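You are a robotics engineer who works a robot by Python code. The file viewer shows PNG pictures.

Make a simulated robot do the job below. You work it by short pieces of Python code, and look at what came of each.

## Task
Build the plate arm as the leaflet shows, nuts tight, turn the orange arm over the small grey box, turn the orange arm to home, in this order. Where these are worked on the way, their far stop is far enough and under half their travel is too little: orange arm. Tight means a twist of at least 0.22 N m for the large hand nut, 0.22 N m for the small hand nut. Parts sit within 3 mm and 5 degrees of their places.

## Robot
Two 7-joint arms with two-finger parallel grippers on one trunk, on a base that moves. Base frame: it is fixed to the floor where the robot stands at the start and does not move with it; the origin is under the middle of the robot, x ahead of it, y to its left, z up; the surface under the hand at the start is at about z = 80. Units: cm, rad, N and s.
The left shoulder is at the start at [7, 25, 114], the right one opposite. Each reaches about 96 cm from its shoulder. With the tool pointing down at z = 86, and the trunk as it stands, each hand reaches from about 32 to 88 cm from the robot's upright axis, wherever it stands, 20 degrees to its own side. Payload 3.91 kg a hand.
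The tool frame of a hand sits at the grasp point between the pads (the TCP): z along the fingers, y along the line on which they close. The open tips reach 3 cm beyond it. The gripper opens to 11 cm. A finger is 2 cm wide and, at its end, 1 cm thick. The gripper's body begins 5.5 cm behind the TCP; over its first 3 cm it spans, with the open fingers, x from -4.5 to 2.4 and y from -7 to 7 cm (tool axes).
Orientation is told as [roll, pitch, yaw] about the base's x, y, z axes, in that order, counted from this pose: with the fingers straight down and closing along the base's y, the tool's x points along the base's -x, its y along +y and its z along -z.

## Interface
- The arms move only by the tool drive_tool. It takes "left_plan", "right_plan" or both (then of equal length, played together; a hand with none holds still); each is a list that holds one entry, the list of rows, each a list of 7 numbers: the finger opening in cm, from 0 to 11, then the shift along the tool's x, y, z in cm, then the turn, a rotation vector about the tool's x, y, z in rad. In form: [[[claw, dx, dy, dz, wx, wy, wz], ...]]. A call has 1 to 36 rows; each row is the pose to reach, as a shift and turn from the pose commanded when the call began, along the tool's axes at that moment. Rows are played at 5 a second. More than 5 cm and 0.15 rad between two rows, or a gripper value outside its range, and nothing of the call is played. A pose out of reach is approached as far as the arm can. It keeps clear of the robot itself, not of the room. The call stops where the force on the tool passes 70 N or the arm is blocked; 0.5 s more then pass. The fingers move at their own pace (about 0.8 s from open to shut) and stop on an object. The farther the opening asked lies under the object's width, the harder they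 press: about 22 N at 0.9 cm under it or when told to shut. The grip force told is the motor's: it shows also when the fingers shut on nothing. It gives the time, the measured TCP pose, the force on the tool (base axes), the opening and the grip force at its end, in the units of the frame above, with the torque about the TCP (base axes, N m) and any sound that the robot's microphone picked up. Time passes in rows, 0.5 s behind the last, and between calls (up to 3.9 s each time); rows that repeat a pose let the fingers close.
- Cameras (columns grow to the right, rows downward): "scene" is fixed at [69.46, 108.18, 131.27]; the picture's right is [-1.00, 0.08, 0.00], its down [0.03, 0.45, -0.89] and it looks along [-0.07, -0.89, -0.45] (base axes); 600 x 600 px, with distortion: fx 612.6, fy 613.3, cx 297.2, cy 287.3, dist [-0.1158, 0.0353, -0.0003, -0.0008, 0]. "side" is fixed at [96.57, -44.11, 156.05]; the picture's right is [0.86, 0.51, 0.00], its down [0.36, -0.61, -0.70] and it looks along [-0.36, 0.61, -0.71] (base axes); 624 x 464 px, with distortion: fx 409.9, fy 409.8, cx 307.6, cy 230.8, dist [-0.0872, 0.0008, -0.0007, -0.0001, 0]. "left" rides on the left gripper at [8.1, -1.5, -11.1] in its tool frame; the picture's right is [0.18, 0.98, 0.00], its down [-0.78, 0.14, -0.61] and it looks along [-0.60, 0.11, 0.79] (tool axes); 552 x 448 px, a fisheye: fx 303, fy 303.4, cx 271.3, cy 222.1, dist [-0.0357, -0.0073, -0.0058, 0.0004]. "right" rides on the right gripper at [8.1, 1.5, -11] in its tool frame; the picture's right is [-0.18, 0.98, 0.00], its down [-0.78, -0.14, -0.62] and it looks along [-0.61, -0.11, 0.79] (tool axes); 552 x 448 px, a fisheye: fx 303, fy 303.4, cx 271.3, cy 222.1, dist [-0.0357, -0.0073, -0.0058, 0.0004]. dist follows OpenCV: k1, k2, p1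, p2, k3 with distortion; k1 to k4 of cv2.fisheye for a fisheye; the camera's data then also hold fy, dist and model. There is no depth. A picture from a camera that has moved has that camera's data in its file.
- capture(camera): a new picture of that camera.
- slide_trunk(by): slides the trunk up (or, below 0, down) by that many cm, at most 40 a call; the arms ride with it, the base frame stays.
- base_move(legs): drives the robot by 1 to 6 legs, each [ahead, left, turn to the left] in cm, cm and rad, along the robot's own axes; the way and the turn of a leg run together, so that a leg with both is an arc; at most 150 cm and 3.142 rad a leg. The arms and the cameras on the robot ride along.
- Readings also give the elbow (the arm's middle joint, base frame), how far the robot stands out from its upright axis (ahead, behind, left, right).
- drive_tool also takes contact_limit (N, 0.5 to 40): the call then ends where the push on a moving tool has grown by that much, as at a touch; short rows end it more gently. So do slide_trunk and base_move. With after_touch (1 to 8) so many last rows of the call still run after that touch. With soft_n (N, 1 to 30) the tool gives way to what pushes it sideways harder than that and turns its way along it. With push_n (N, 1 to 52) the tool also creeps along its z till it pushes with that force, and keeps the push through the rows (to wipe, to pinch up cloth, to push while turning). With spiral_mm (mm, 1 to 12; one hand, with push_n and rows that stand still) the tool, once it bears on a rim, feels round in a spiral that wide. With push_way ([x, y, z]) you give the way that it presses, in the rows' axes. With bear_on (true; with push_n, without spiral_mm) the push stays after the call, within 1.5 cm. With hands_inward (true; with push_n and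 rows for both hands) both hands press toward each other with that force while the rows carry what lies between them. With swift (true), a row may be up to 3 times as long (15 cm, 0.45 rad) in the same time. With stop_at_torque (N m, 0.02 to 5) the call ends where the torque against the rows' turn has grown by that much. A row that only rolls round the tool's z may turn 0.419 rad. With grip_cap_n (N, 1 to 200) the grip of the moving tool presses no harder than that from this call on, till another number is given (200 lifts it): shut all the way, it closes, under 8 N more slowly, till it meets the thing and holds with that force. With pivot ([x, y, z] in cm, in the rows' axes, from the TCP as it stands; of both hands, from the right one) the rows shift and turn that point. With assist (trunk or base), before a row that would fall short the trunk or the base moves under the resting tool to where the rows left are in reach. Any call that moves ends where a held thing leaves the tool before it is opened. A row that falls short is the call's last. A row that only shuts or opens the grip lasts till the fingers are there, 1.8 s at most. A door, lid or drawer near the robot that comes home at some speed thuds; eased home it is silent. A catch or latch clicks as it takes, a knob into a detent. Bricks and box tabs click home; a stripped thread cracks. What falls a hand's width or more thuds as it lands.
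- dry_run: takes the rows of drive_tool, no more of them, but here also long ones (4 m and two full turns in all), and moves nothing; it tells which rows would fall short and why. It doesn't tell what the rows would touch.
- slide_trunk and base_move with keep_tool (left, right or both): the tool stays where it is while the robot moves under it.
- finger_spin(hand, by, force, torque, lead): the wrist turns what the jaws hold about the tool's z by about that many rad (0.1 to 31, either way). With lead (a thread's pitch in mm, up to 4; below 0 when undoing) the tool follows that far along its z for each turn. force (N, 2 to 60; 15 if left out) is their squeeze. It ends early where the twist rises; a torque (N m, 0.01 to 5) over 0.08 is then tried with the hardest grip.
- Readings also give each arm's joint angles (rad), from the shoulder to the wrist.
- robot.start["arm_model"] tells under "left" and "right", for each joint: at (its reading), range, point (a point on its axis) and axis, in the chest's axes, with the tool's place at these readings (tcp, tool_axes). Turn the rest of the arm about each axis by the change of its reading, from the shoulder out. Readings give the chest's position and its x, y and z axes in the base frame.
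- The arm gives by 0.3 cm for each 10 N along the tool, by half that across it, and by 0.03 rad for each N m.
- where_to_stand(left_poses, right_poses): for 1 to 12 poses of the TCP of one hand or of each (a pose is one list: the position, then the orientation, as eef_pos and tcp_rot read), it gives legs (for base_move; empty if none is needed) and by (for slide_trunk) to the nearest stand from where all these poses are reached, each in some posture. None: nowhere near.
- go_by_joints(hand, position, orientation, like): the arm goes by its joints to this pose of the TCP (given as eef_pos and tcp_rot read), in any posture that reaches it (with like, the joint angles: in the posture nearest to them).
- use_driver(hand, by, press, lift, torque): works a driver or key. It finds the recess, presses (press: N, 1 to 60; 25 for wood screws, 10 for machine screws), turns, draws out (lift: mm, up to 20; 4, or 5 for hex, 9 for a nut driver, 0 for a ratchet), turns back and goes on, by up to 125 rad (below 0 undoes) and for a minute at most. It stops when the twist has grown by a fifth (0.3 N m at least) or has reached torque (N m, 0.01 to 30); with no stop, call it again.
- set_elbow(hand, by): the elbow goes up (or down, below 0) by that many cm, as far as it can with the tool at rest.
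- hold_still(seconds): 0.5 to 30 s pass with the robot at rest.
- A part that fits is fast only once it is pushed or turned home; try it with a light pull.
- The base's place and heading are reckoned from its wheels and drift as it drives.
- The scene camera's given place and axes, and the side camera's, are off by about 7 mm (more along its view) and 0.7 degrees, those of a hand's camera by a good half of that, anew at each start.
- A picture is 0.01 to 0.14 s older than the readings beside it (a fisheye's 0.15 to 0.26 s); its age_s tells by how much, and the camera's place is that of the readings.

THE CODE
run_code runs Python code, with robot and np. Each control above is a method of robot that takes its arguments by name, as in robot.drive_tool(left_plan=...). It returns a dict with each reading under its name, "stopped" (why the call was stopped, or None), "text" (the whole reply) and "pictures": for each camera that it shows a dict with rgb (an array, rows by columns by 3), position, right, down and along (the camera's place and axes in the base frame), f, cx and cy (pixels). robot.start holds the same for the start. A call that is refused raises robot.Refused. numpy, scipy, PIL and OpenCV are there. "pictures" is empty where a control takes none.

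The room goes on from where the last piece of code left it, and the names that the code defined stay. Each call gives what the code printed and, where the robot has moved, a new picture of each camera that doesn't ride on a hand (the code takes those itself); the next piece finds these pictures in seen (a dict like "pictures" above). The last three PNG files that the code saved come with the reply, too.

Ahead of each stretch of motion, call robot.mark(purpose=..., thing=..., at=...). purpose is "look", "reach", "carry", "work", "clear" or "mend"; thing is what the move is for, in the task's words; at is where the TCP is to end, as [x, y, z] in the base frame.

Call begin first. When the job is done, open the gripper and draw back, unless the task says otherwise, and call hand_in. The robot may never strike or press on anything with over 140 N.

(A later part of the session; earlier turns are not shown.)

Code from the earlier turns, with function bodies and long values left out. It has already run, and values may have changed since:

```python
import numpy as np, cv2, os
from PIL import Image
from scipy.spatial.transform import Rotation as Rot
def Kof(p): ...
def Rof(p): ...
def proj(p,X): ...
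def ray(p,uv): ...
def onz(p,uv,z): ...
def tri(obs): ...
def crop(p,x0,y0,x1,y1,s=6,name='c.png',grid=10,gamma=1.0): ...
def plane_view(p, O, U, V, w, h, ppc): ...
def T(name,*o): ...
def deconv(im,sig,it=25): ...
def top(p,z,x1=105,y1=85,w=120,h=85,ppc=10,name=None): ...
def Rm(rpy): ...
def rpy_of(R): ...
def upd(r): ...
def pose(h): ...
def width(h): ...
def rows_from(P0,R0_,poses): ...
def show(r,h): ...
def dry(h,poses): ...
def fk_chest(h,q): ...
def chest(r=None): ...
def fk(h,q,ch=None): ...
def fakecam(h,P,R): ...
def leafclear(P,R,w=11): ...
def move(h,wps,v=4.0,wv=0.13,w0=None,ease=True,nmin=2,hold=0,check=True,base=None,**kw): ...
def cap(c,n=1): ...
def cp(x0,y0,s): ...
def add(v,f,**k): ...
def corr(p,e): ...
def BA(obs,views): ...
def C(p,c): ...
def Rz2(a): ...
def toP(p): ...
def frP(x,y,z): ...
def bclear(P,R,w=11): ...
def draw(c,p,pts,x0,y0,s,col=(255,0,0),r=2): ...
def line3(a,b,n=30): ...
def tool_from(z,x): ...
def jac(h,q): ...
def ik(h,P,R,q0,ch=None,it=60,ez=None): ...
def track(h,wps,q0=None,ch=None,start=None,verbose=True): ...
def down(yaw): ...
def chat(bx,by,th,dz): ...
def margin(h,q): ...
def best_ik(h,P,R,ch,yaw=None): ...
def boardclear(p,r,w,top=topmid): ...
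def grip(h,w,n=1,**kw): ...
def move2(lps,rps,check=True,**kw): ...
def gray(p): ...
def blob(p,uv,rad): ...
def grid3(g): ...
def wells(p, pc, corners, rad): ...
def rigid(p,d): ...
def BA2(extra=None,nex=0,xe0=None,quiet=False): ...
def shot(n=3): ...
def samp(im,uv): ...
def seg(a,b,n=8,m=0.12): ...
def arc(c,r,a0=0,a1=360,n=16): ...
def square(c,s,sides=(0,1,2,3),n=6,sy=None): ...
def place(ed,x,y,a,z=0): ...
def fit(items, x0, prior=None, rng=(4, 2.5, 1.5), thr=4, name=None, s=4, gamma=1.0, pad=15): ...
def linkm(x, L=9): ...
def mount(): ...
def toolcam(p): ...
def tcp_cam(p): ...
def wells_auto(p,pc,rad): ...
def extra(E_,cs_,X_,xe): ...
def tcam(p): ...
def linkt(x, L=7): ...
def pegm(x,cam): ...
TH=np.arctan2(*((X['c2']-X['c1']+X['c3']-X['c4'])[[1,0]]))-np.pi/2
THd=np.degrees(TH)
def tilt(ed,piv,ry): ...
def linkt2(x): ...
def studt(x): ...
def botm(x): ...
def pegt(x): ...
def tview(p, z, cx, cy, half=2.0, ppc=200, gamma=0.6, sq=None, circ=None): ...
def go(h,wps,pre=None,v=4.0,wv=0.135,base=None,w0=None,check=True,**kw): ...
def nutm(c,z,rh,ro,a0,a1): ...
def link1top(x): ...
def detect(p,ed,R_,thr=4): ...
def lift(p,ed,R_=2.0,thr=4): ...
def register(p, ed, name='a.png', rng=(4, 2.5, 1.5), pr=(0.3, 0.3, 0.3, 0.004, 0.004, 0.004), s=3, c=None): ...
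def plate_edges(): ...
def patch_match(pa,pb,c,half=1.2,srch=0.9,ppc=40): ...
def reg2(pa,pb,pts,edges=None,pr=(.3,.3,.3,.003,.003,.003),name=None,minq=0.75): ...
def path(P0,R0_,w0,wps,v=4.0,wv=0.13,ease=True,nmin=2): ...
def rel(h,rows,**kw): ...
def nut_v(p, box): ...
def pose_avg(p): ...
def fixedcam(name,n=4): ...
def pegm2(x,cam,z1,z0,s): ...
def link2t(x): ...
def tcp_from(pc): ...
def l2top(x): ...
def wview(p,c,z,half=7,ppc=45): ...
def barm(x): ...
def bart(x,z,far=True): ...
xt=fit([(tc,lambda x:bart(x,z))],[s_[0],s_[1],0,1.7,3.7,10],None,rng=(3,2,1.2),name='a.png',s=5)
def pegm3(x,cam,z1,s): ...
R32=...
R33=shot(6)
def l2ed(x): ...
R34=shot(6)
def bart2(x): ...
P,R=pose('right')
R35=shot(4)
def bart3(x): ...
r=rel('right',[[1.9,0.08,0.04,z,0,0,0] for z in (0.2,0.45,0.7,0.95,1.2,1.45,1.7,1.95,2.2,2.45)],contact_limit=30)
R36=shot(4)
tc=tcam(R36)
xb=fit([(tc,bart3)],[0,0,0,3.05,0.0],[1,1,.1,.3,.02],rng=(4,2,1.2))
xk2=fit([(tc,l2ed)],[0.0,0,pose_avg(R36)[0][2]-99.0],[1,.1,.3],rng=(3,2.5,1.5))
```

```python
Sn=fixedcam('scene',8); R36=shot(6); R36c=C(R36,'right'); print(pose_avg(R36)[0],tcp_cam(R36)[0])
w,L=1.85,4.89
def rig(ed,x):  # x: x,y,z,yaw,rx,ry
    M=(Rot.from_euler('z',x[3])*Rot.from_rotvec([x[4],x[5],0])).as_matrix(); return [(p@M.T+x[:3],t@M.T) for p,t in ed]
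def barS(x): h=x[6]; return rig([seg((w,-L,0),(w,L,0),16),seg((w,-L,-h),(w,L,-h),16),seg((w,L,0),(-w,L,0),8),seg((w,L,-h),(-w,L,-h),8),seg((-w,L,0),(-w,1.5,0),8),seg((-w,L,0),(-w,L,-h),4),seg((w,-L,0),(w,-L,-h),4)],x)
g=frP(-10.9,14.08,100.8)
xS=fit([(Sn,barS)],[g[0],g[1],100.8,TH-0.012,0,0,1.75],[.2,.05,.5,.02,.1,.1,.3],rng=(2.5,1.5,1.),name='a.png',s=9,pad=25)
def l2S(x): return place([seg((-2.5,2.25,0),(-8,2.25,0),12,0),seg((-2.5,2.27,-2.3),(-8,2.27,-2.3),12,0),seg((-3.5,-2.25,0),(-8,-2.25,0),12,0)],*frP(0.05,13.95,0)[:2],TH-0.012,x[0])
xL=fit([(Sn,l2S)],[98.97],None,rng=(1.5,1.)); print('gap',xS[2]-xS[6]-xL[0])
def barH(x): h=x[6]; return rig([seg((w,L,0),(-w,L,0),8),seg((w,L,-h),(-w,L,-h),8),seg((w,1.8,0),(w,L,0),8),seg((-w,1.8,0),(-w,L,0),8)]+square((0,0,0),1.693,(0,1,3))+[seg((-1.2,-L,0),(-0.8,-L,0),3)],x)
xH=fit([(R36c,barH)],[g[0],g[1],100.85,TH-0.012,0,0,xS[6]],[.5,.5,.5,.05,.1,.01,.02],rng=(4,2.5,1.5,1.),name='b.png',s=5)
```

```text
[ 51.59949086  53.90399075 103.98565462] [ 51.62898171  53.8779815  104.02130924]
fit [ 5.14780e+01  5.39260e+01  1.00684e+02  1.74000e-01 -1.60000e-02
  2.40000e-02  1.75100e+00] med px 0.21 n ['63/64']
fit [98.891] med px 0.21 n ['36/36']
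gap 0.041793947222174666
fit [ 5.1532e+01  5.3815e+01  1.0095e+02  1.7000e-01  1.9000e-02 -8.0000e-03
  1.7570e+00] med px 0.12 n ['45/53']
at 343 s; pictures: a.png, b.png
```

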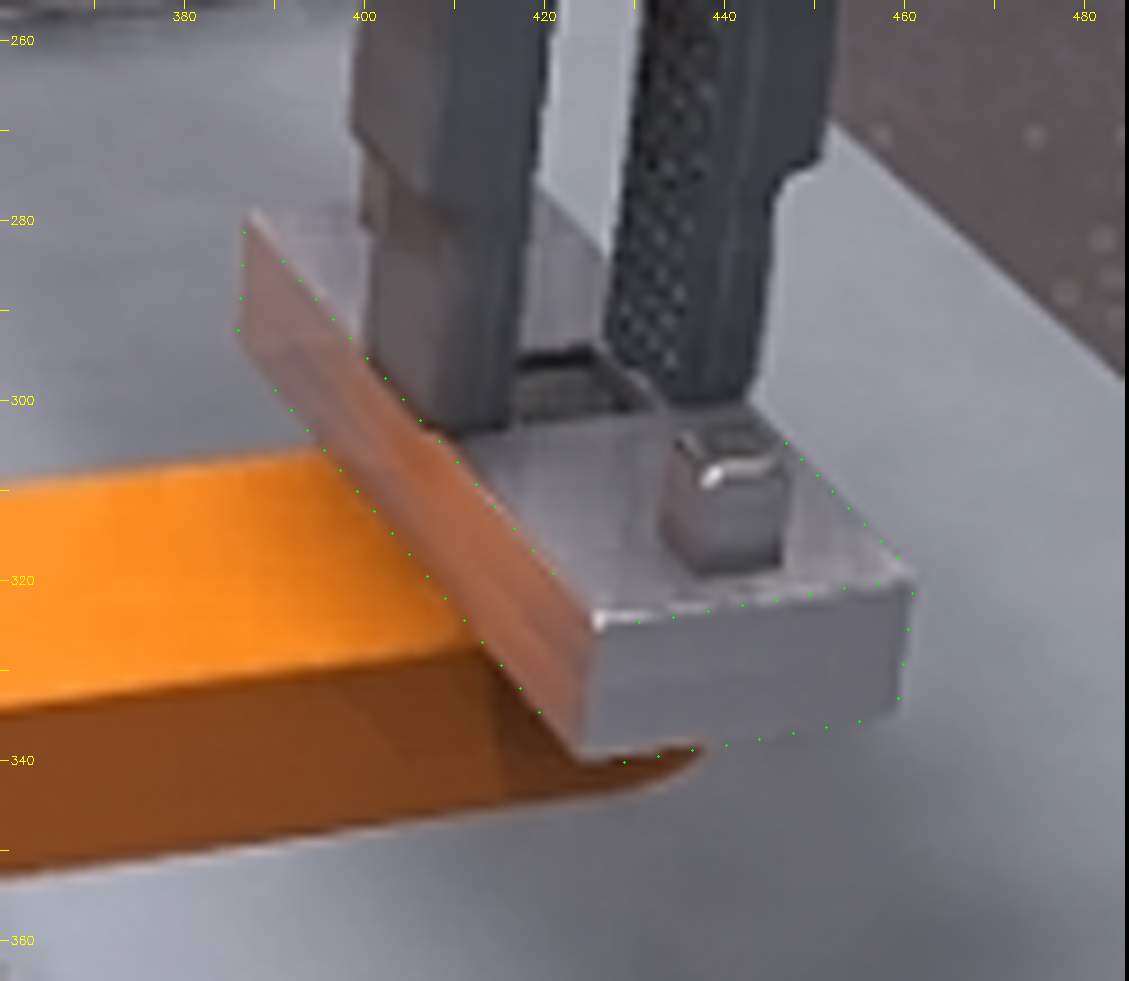

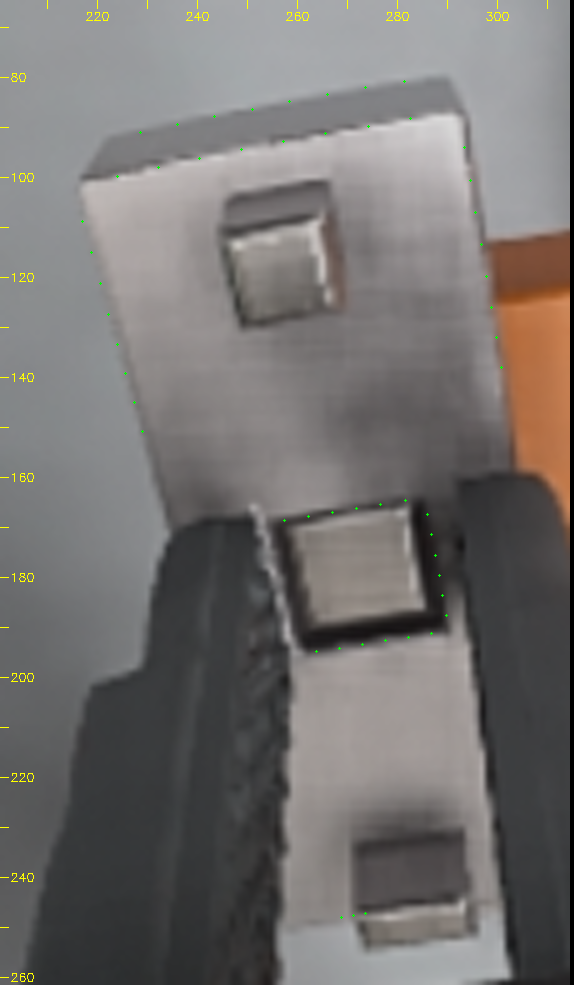

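```python
import inspect
ps_=cap('scene',4); pd_=cap('side',4)
Image.fromarray(cv2.resize(ps_['rgb'],None,fx=1.6,fy=1.6,interpolation=cv2.INTER_CUBIC)).save('a.png')
Image.fromarray(cv2.resize(pd_['rgb'],None,fx=1.8,fy=1.8,interpolation=cv2.INTER_CUBIC)).save('b.png')
pr=shot(3); Image.fromarray(cv2.resize(pr['rgb'],None,fx=1.8,fy=1.8,interpolation=cv2.INTER_CUBIC)).save('c.png')
```

```text
at 343 s; pictures: a.png, b.png, c.png
```

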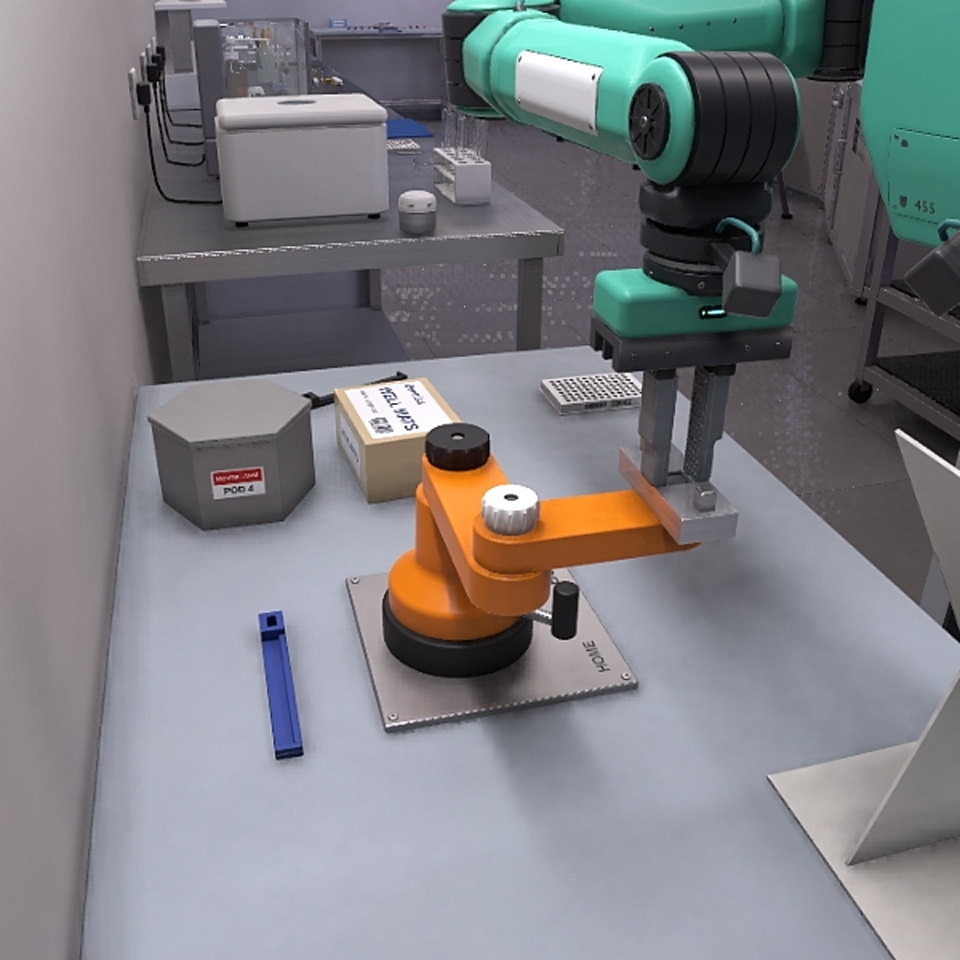

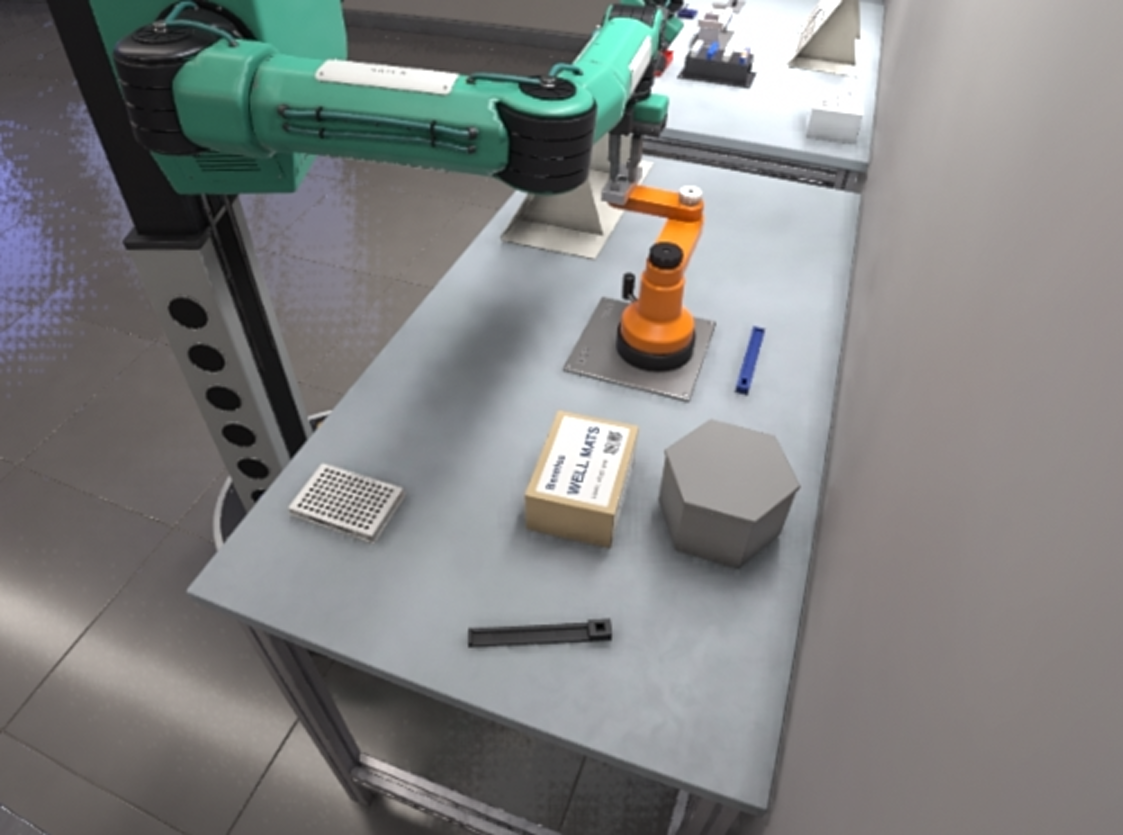

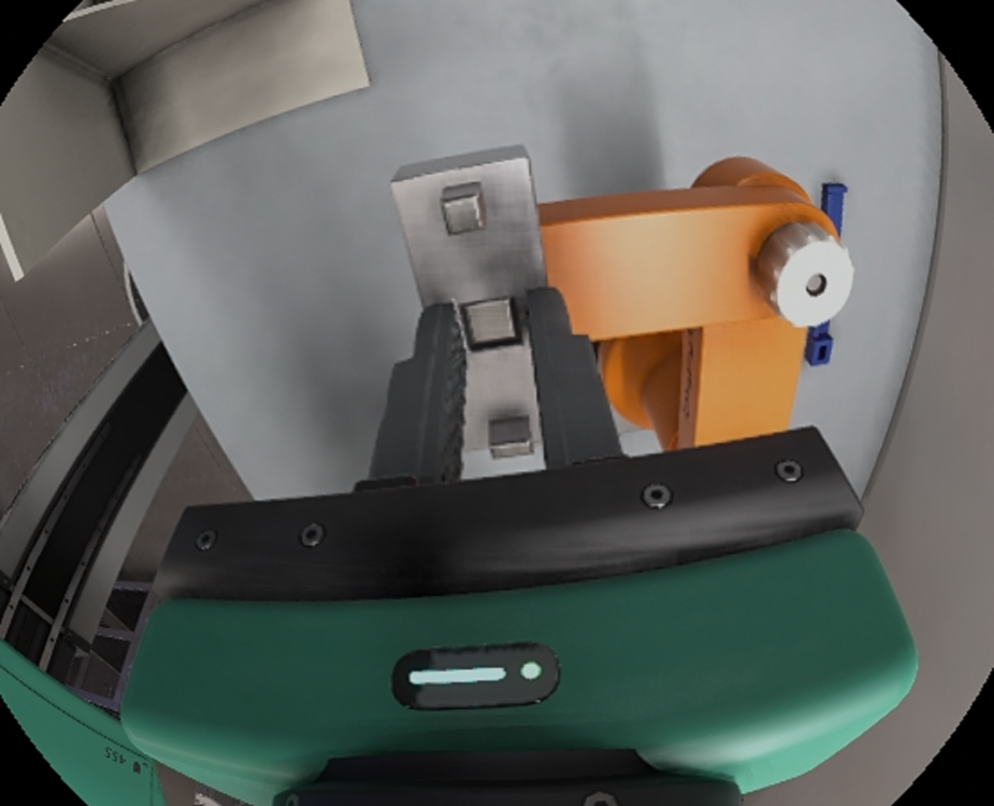

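```python
S_=fixedcam('scene',8); D_=fixedcam('side',8)
crop(S_,145,370,210,485,9,'a.png',10,0.7)
c1=crop(D_,395,172,440,228,12,None,10,0.7); c2=crop(D_,250,330,350,370,10,None,10,0.5)
H=max(c1.shape[0],c2.shape[0]); Image.fromarray(np.concatenate([np.pad(c,((0,H-c.shape[0]),(0,4),(0,0))) for c in (c1,c2)],1)).save('b.png')
P,R=pose('right')
pb=frP(-10.9,14.06-3.97,104.5); pk=frP(-10.9,14.06+3.97,104.5)
wps=[(P+[0,0,4],R),((66,47,109),down(-170)),((79.9,40.2,98),down(-245)),((79.9,40.2,88),down(-260)),((79.9,40.2,83.3),down(-260)),((79.9,40.2,107),down(-260)),(pb+[0,0,3],down(-170)),(pb,down(-170)),((70,15,104),down(-160)),((80.1,-6.6,83.3),down(-145)),((70,15,104),down(-160)),(pk,down(-170)),((45,10,104),down(-170)),((43.2,-6.85,83.6),down(-170))]
_=track('right',wps)
```

```text
Traceback (most recent call last):
  File "code90", line 9, in <module>
    _=track('right',wps)
  File "code16", line 28, in track
    for p,r,_ in path(P,R,0,[w],ease=False):
                 ~~~~^^^^^^^^^^^^^^^^^^^^^^
  File "code55", line 4, in path
    Ps=[np.array(P0,float)]+[np.array(w[0],float) for w in wps]; Rs=[R0_]+[w[1] for w in wps]; Ws=[w0]+[w[2] for w in wps]
                                                                                                        ~^^^
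IndexError: tuple index out of range
at 343 s; pictures: a.png, b.png
```

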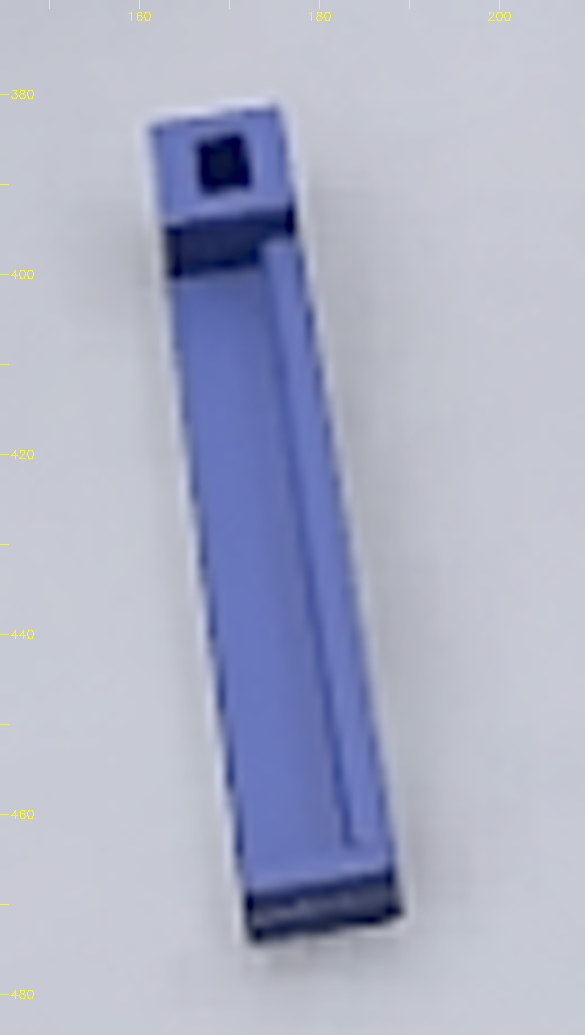

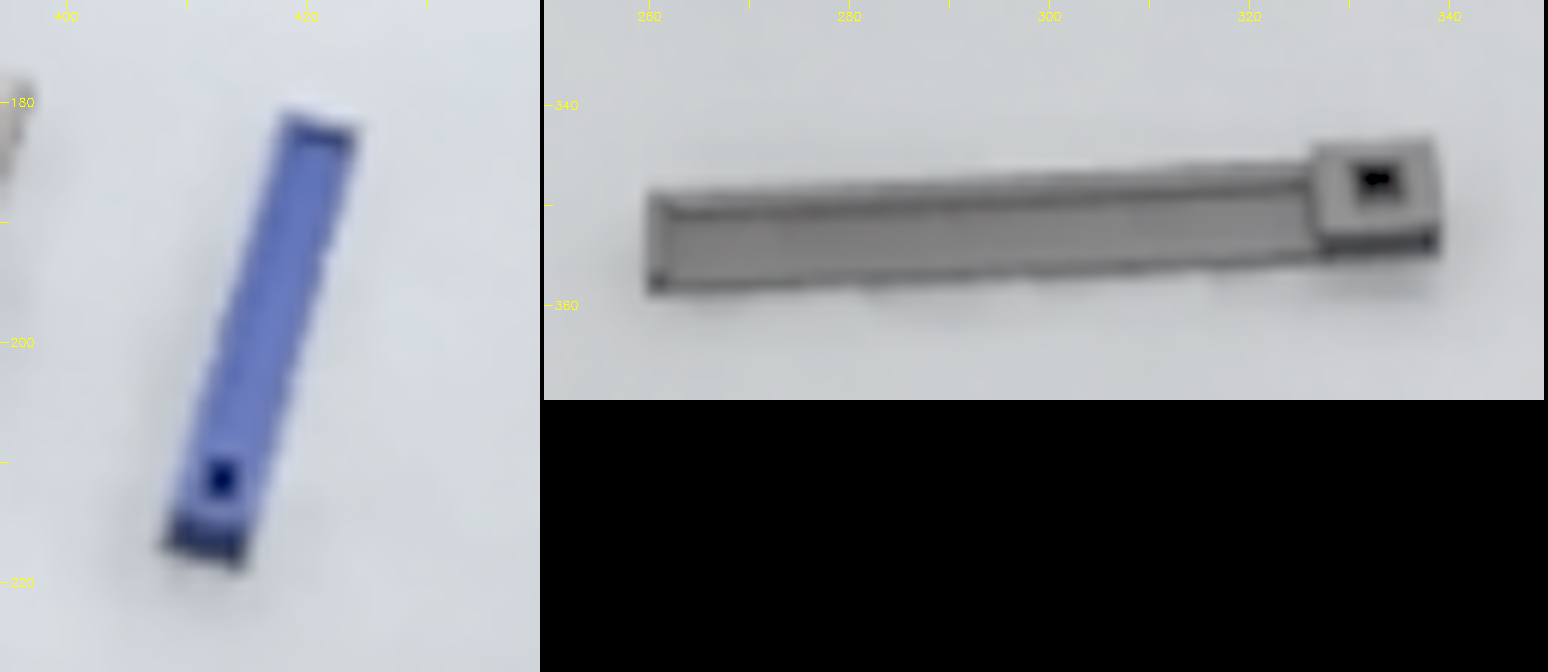

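```python
wps=[(a,b,3) for a,b in wps]
_=track('right',wps)
print(onz(S_,[(161,383),(175.3,381),(177.2,392.5),(162.7,394.4),(169.4,387.7)],81.35).round(2))
print(onz(S_,[(171.6,468.2),(188,465.6)],80.85).round(2))
print(onz(D_,[(326.2,344),(338.2,343.4),(339,352.6),(326.8,353.2),(332.6,347.9)],81.35).round(2))
print(onz(D_,[(259.8,348.4),(259.8,357)],80.85).round(2))
```

```text
[ 51.6  53.9 108. ] err 0.0 [ 1.54  0.16 -1.53  1.48 -1.61  1.61  0.09] elbow [ 59.  18. 126.] wrist [ 52.  54. 127.]
[ 66.  47. 109.] err 0.0 [ 1.54  0.35 -1.5   1.33 -1.61  1.63  1.31] elbow [ 61.  10. 126.] wrist [ 66.  47. 128.]
[79.9 40.2 98. ] err 0.0 [ 1.4   0.38 -1.51  0.95 -1.69  1.48  2.2 ] elbow [ 61.   9. 121.] wrist [ 80.  40. 117.]
[79.9 40.2 88. ] err 0.0 [ 1.28  0.31 -1.53  0.81 -1.74  1.34  2.4 ] elbow [ 59.  11. 116.] wrist [ 80.  40. 107.]
[79.9 40.2 83.3] err 0.0 [ 1.22  0.26 -1.54  0.69 -1.74  1.27  2.35] elbow [ 58.  13. 114.] wrist [ 80.  40. 102.]
[ 79.9  40.2 107. ] err 0.0 [ 1.51  0.4  -1.47  0.99 -1.66  1.6   2.49] elbow [ 61.   8. 125.] wrist [ 80.  40. 126.]
[ 52.1  50.  107.5] err 0.0 [ 1.51  0.26 -1.51  1.6  -1.63  1.62  1.66] elbow [ 60.  14. 125.] wrist [ 52.  50. 127.]
[ 52.1  50.  104.5] err 0.0 [ 1.47  0.26 -1.53  1.6  -1.67  1.59  1.66] elbow [ 60.  14. 123.] wrist [ 52.  50. 124.]
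[ 70.  15. 104.] err 0.0 [ 1.45  1.11 -1.52  1.83 -1.64  1.53  0.87] elbow [ 55. -19. 125.] wrist [ 70.  15. 123.]
[80.1 -6.6 83.3] err 0.0 [ 1.14  1.2  -1.64  1.28 -1.59  1.07 -0.03] elbow [ 52. -23. 120.] wrist [ 80.  -7. 102.]
[ 70.  15. 104.] err 0.0 [ 1.45  1.11 -1.52  1.83 -1.64  1.53  0.87] elbow [ 55. -19. 125.] wrist [ 70.  15. 123.]
[ 50.8  57.8 104.5] err 0.0 [ 1.48  0.06 -1.54  1.34 -1.67  1.58  1.61] elbow [ 57.  21. 123.] wrist [ 51.  58. 124.]
[ 45.  10. 104.] err 3.3 [ 1.41  1.37 -1.57  2.51 -1.72  1.52  1.55] elbow [ 49. -27. 125.] wrist [ 48.  10. 123.]
[43.2 -6.8 83.6] err 3.7 [ 0.99  1.67 -1.99  2.34 -2.36  0.87  1.27] elbow [ 38. -34. 127.] wrist [ 43.  -7. 103.]
[[81.17 39.33 81.35]
 [79.29 39.   81.35]
 [78.82 41.6  81.35]
 [80.69 41.89 81.35]
 [79.95 40.47 81.35]]
[[78.42 55.16 80.85]
 [76.6  54.86 80.85]]
[[78.51 -6.47 81.35]
 [80.55 -5.14 81.35]
 [81.64 -6.89 81.35]
 [79.59 -8.22 81.35]
 [80.04 -6.6  81.35]]
[[ 67.27 -13.85  80.85]
 [ 68.36 -15.43  80.85]]
at 343 s; pictures: none, as the robot has not moved
```

```python
bh=np.array([79.97,40.42,81.35]); yb=99.6-360
robot.mark(purpose='reach',thing='blue finger',at=[79.97,40.42,83.3])
P,R=pose('right')
r=move('right',[(P+[0,0,3.5],R,1.9),((64,47.5,108),down(-160),3.0),((77.5,41.3,103),down(-228),4.0),((79.97,40.42,94),down(yb+4),4.0),((79.97,40.42,88.3),down(yb),4.0)],v=4.0,wv=0.14,w0=1.9)
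p1=shot(4); Image.fromarray(cv2.resize(p1['rgb'],None,fx=1.8,fy=1.8,interpolation=cv2.INTER_CUBIC)).save('c.png')
```

```text
t 348.9 stopped None
  eef_pos [79.92, 40.17, 88.08];  tcp_rot [0.002, 0.0, 1.743];  wrist_force [-0.6, 0.1, 0.6];  wrist_torque [0.0, -0.02, 0.03];  width 4.02;  gripper_force 0.3;  joint angles [1.276, 0.325, -1.52, 0.834, -1.752, 1.349, 2.417];  elbow [58.59, 10.35, 116.04];
at 349 s; pictures: scene, side, c.png
```

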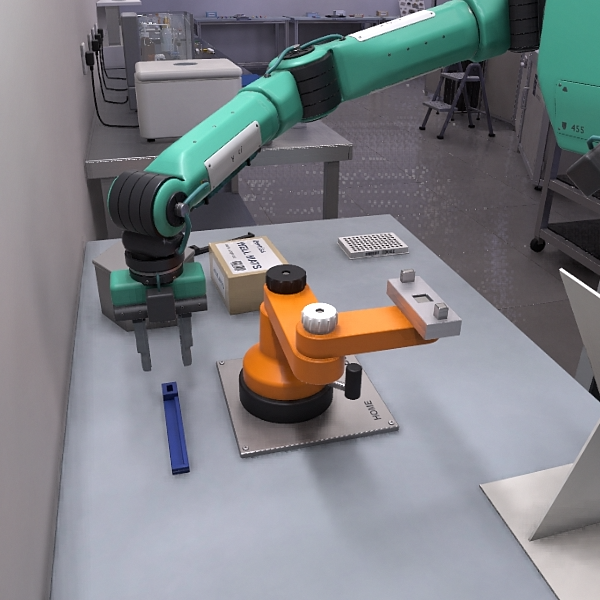

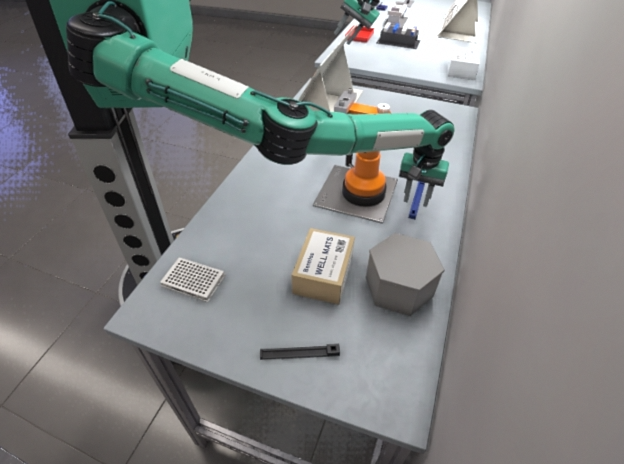

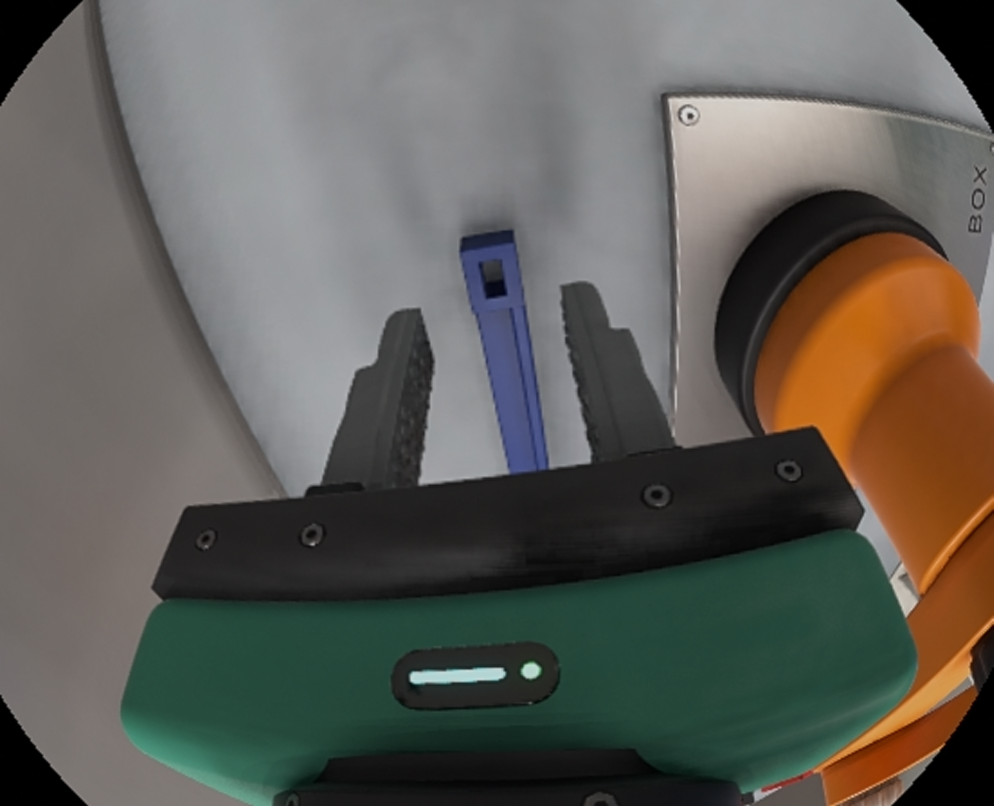

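```python
crop(p1,235,115,325,200,11,'a.png',10,0.7)
tc=tcam(p1)
Pm,Rm_=pose_avg(p1); print(Pm, rpy_of(Rm_))
print('expected in tool',Rm_.T@(bh-Pm))
Image.fromarray(tview(p1,6.75,-0.3,0,half=3,ppc=150)).save('b.png')
```

```text
[79.95702042 40.18339586 88.13344982] [ 2.14356819e-03 -1.29785255e-05  1.74340184e+00]
expected in tool [-0.23077107 -0.06796407  6.78332271]
at 349 s; pictures: a.png, b.png
```

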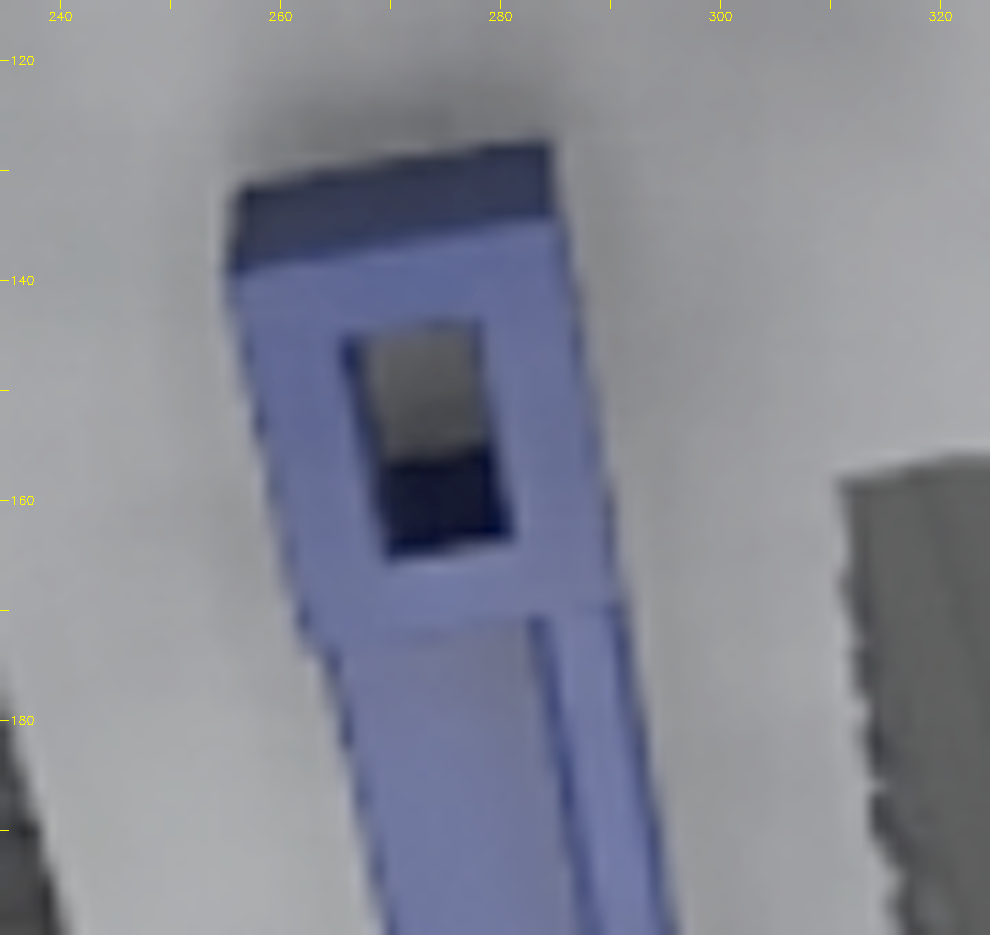

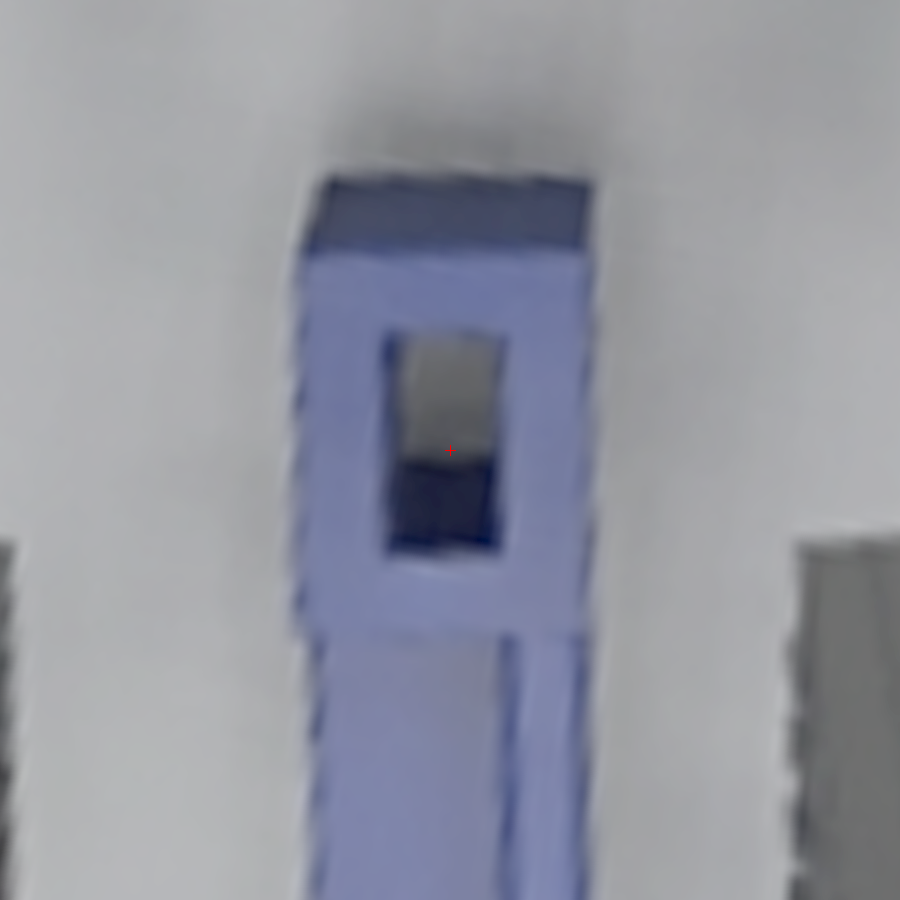

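```python
def fing_model(Lh,Wh,hx,hy,H,rail=+1,far=9.0):
    ed=square((0,0,0),Lh,(0,1,3),6,Wh)+square((0,0,0),hx,(0,1,2,3),5,hy)
    ed+=[seg((Lh/2,-Wh/2,H),(Lh/2,Wh/2,H),6),seg((-hx/2,-hy/2,H),(-hx/2,hy/2,H),4,0.3)]
    ed+=[seg((-2,-Wh/2,H-0.45 if rail>0 else H-0.85),(-far,-Wh/2,H-0.45 if rail>0 else H-0.85),12),seg((-2,Wh/2,H-0.85 if rail>0 else H-0.45),(-far,Wh/2,H-0.85 if rail>0 else H-0.45),12)]
    return ed
m=lambda x: place(fing_model(*x[3:8],rail=1,far=12),x[0],x[1],x[2],6.78)
xb=fit([(tc,m)],[-0.25,-0.03,0,2.56,1.96,1.47,0.78,1.3],[1,1,.2,.2,.2,.2,.2,.3],rng=(2.5,1.5),name='a.png',s=6,gamma=0.7)
print(np.degrees(xb[2]))
```

```text
fit [-0.269 -0.053  0.006  2.525  2.016  1.521  0.818  1.471] med px 0.14 n ['71/72']
0.3363856549642935
at 349 s; pictures: a.png
```

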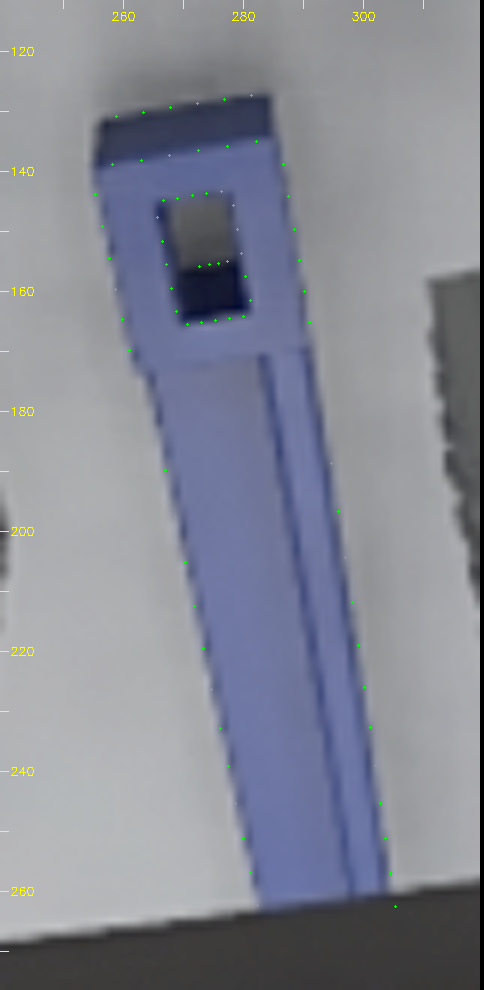

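```python
d=np.array([-0.27,-0.05,4.85,0,0,0.006])
rows=[[w]+list(d*np.array([min(1,s*1.6)]*2+[s]+[min(1,s*1.6)]*3)) for s,w in zip([0.2,0.45,0.7,0.88,0.97,1.0],[4,3.7,3.4,3.1,3.0,3.0])]
r=rel('right',rows,contact_limit=8)
if r['stopped'] is None:
    r=grip('right',0)
    p2=shot(4); crop(p2,215,115,345,270,7,'a.png',10,0.7)
```

```text
t 351.5 stopped None
  eef_pos [80.0, 40.56, 83.2];  tcp_rot [0.005, 0.002, 1.734];  wrist_force [0.9, 1.1, -0.1];  wrist_torque [0.01, 0.0, 0.01];  width 3.04;  gripper_force 0.0;  joint angles [1.218, 0.26, -1.525, 0.703, -1.759, 1.281, 2.367];  elbow [57.88, 12.34, 113.37];
t 352.3 stopped None
  eef_pos [79.99, 40.53, 83.23];  tcp_rot [0.005, 0.002, 1.734];  wrist_force [0.1, 1.2, 1.4];  wrist_torque [0.03, -0.04, -0.03];  width 1.88;  gripper_force 22.2;  joint angles [1.218, 0.262, -1.525, 0.703, -1.761, 1.283, 2.367];  elbow [57.88, 12.34, 113.37];
at 352 s; pictures: scene, side, a.png
```

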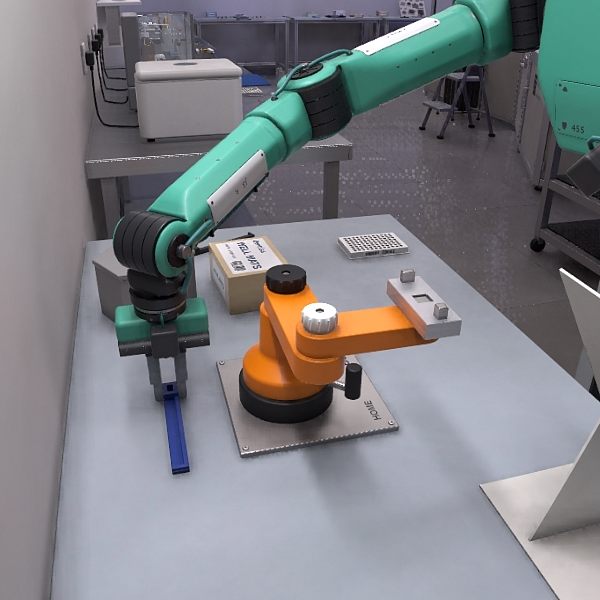

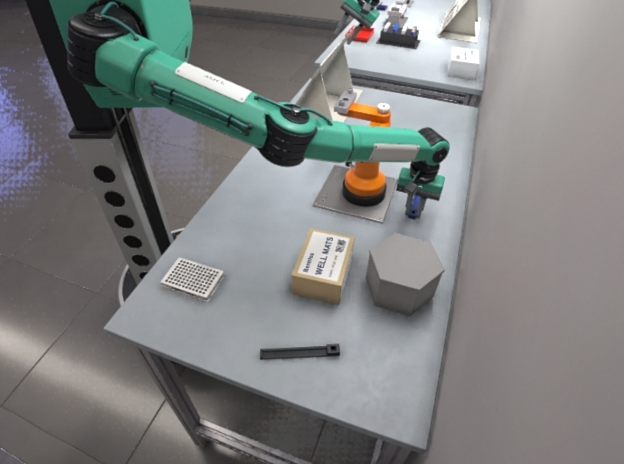

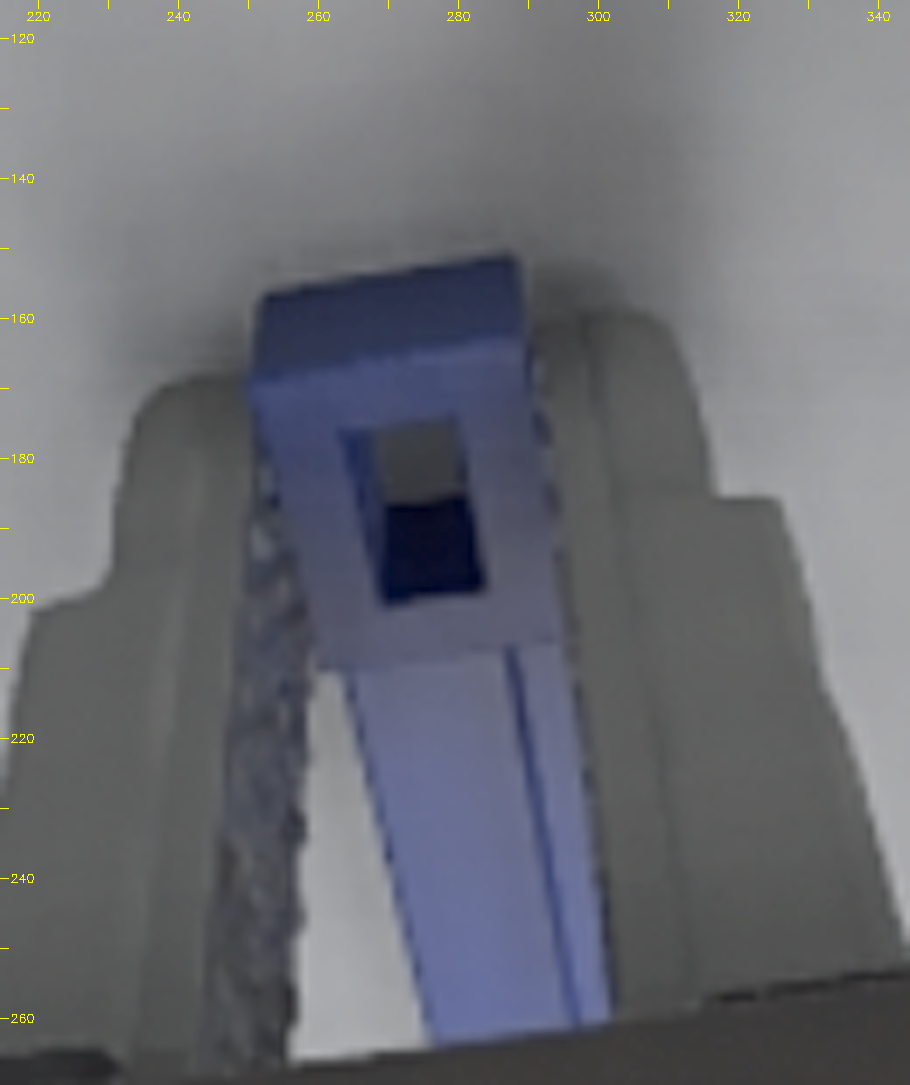

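```python
def hub_model(Lh,Wh,hx,hy,H,bar=None):
    ed=square((0,0,0),Lh,(0,3),6,Wh)+square((0,0,0),hx,(0,1,2,3),5,hy)
    ed+=[seg((Lh/2,-Wh/2,H),(Lh/2,Wh/2,H),6),seg((-hx/2,-hy/2,H),(-hx/2,hy/2,H),4,0.3)]
    ed+=[seg((Lh/2,-Wh/2,0),(Lh/2,-Wh/2,H),3,0.3)]
    if bar is not None: ed+=[seg((-2.5,-Wh/2,bar),(-7,-Wh/2,bar),10)]
    return ed
tc2=tcam(p2)
m2=lambda x: place(hub_model(*x[4:9],bar=x[9]),x[0],x[1],x[3],x[2])
xh=fit([(tc2,m2)],[0.1,0,1.9,0,2.525,2.0,1.52,0.82,1.45,1.0],[1,1,.05,.2,.05,.03,.05,.05,.1,.2],rng=(3,2,1.5),name='a.png',s=7,gamma=0.7)
```

```text
fit [ 1.570e-01 -3.000e-03  1.905e+00 -2.000e-03  2.543e+00  1.878e+00
  1.503e+00  8.270e-01  1.427e+00  7.030e-01] med px 0.12 n ['54/55']
at 352 s; pictures: a.png
```

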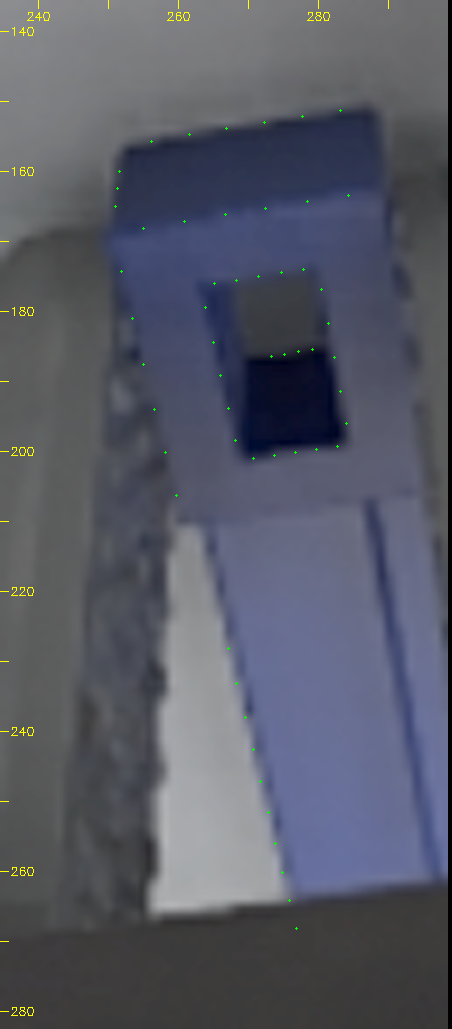

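```python
ya=THd-180-0.2
tb=frP(-10.9-0.157,14.06-3.97,106.05)
robot.mark(purpose='carry',thing='blue finger',at=[float(tb[0]),float(tb[1]),104.2])
P,R=pose('right')
r=move('right',[(P+[0,0,5],R,0),(P+[-0.8,0,19],down(yb+8),0),((74,42.5,107.5),down(-228),0),(frP(-6,9.2,108),down(ya-4),0),(tb+[0,0,0.9],down(ya),0),(tb,down(ya),0)],v=3.6,wv=0.12,w0=0)
p3=shot(4); Image.fromarray(cv2.resize(p3['rgb'],None,fx=1.8,fy=1.8,interpolation=cv2.INTER_CUBIC)).save('c.png'); crop(p3,215,115,345,270,7,'a.png',10,0.7)
```

```text
t 357.0 stopped None
  eef_pos [51.98, 50.0, 105.81];  tcp_rot [0.001, 0.007, -2.981];  wrist_force [0.4, 0.8, 0.3];  wrist_torque [0.05, -0.01, 0.01];  width 1.88;  gripper_force 21.5;  joint angles [1.494, 0.264, -1.518, 1.623, -1.653, 1.604, 1.693];  elbow [59.71, 13.48, 123.94];
at 357 s; pictures: scene, side, c.png, a.png
```

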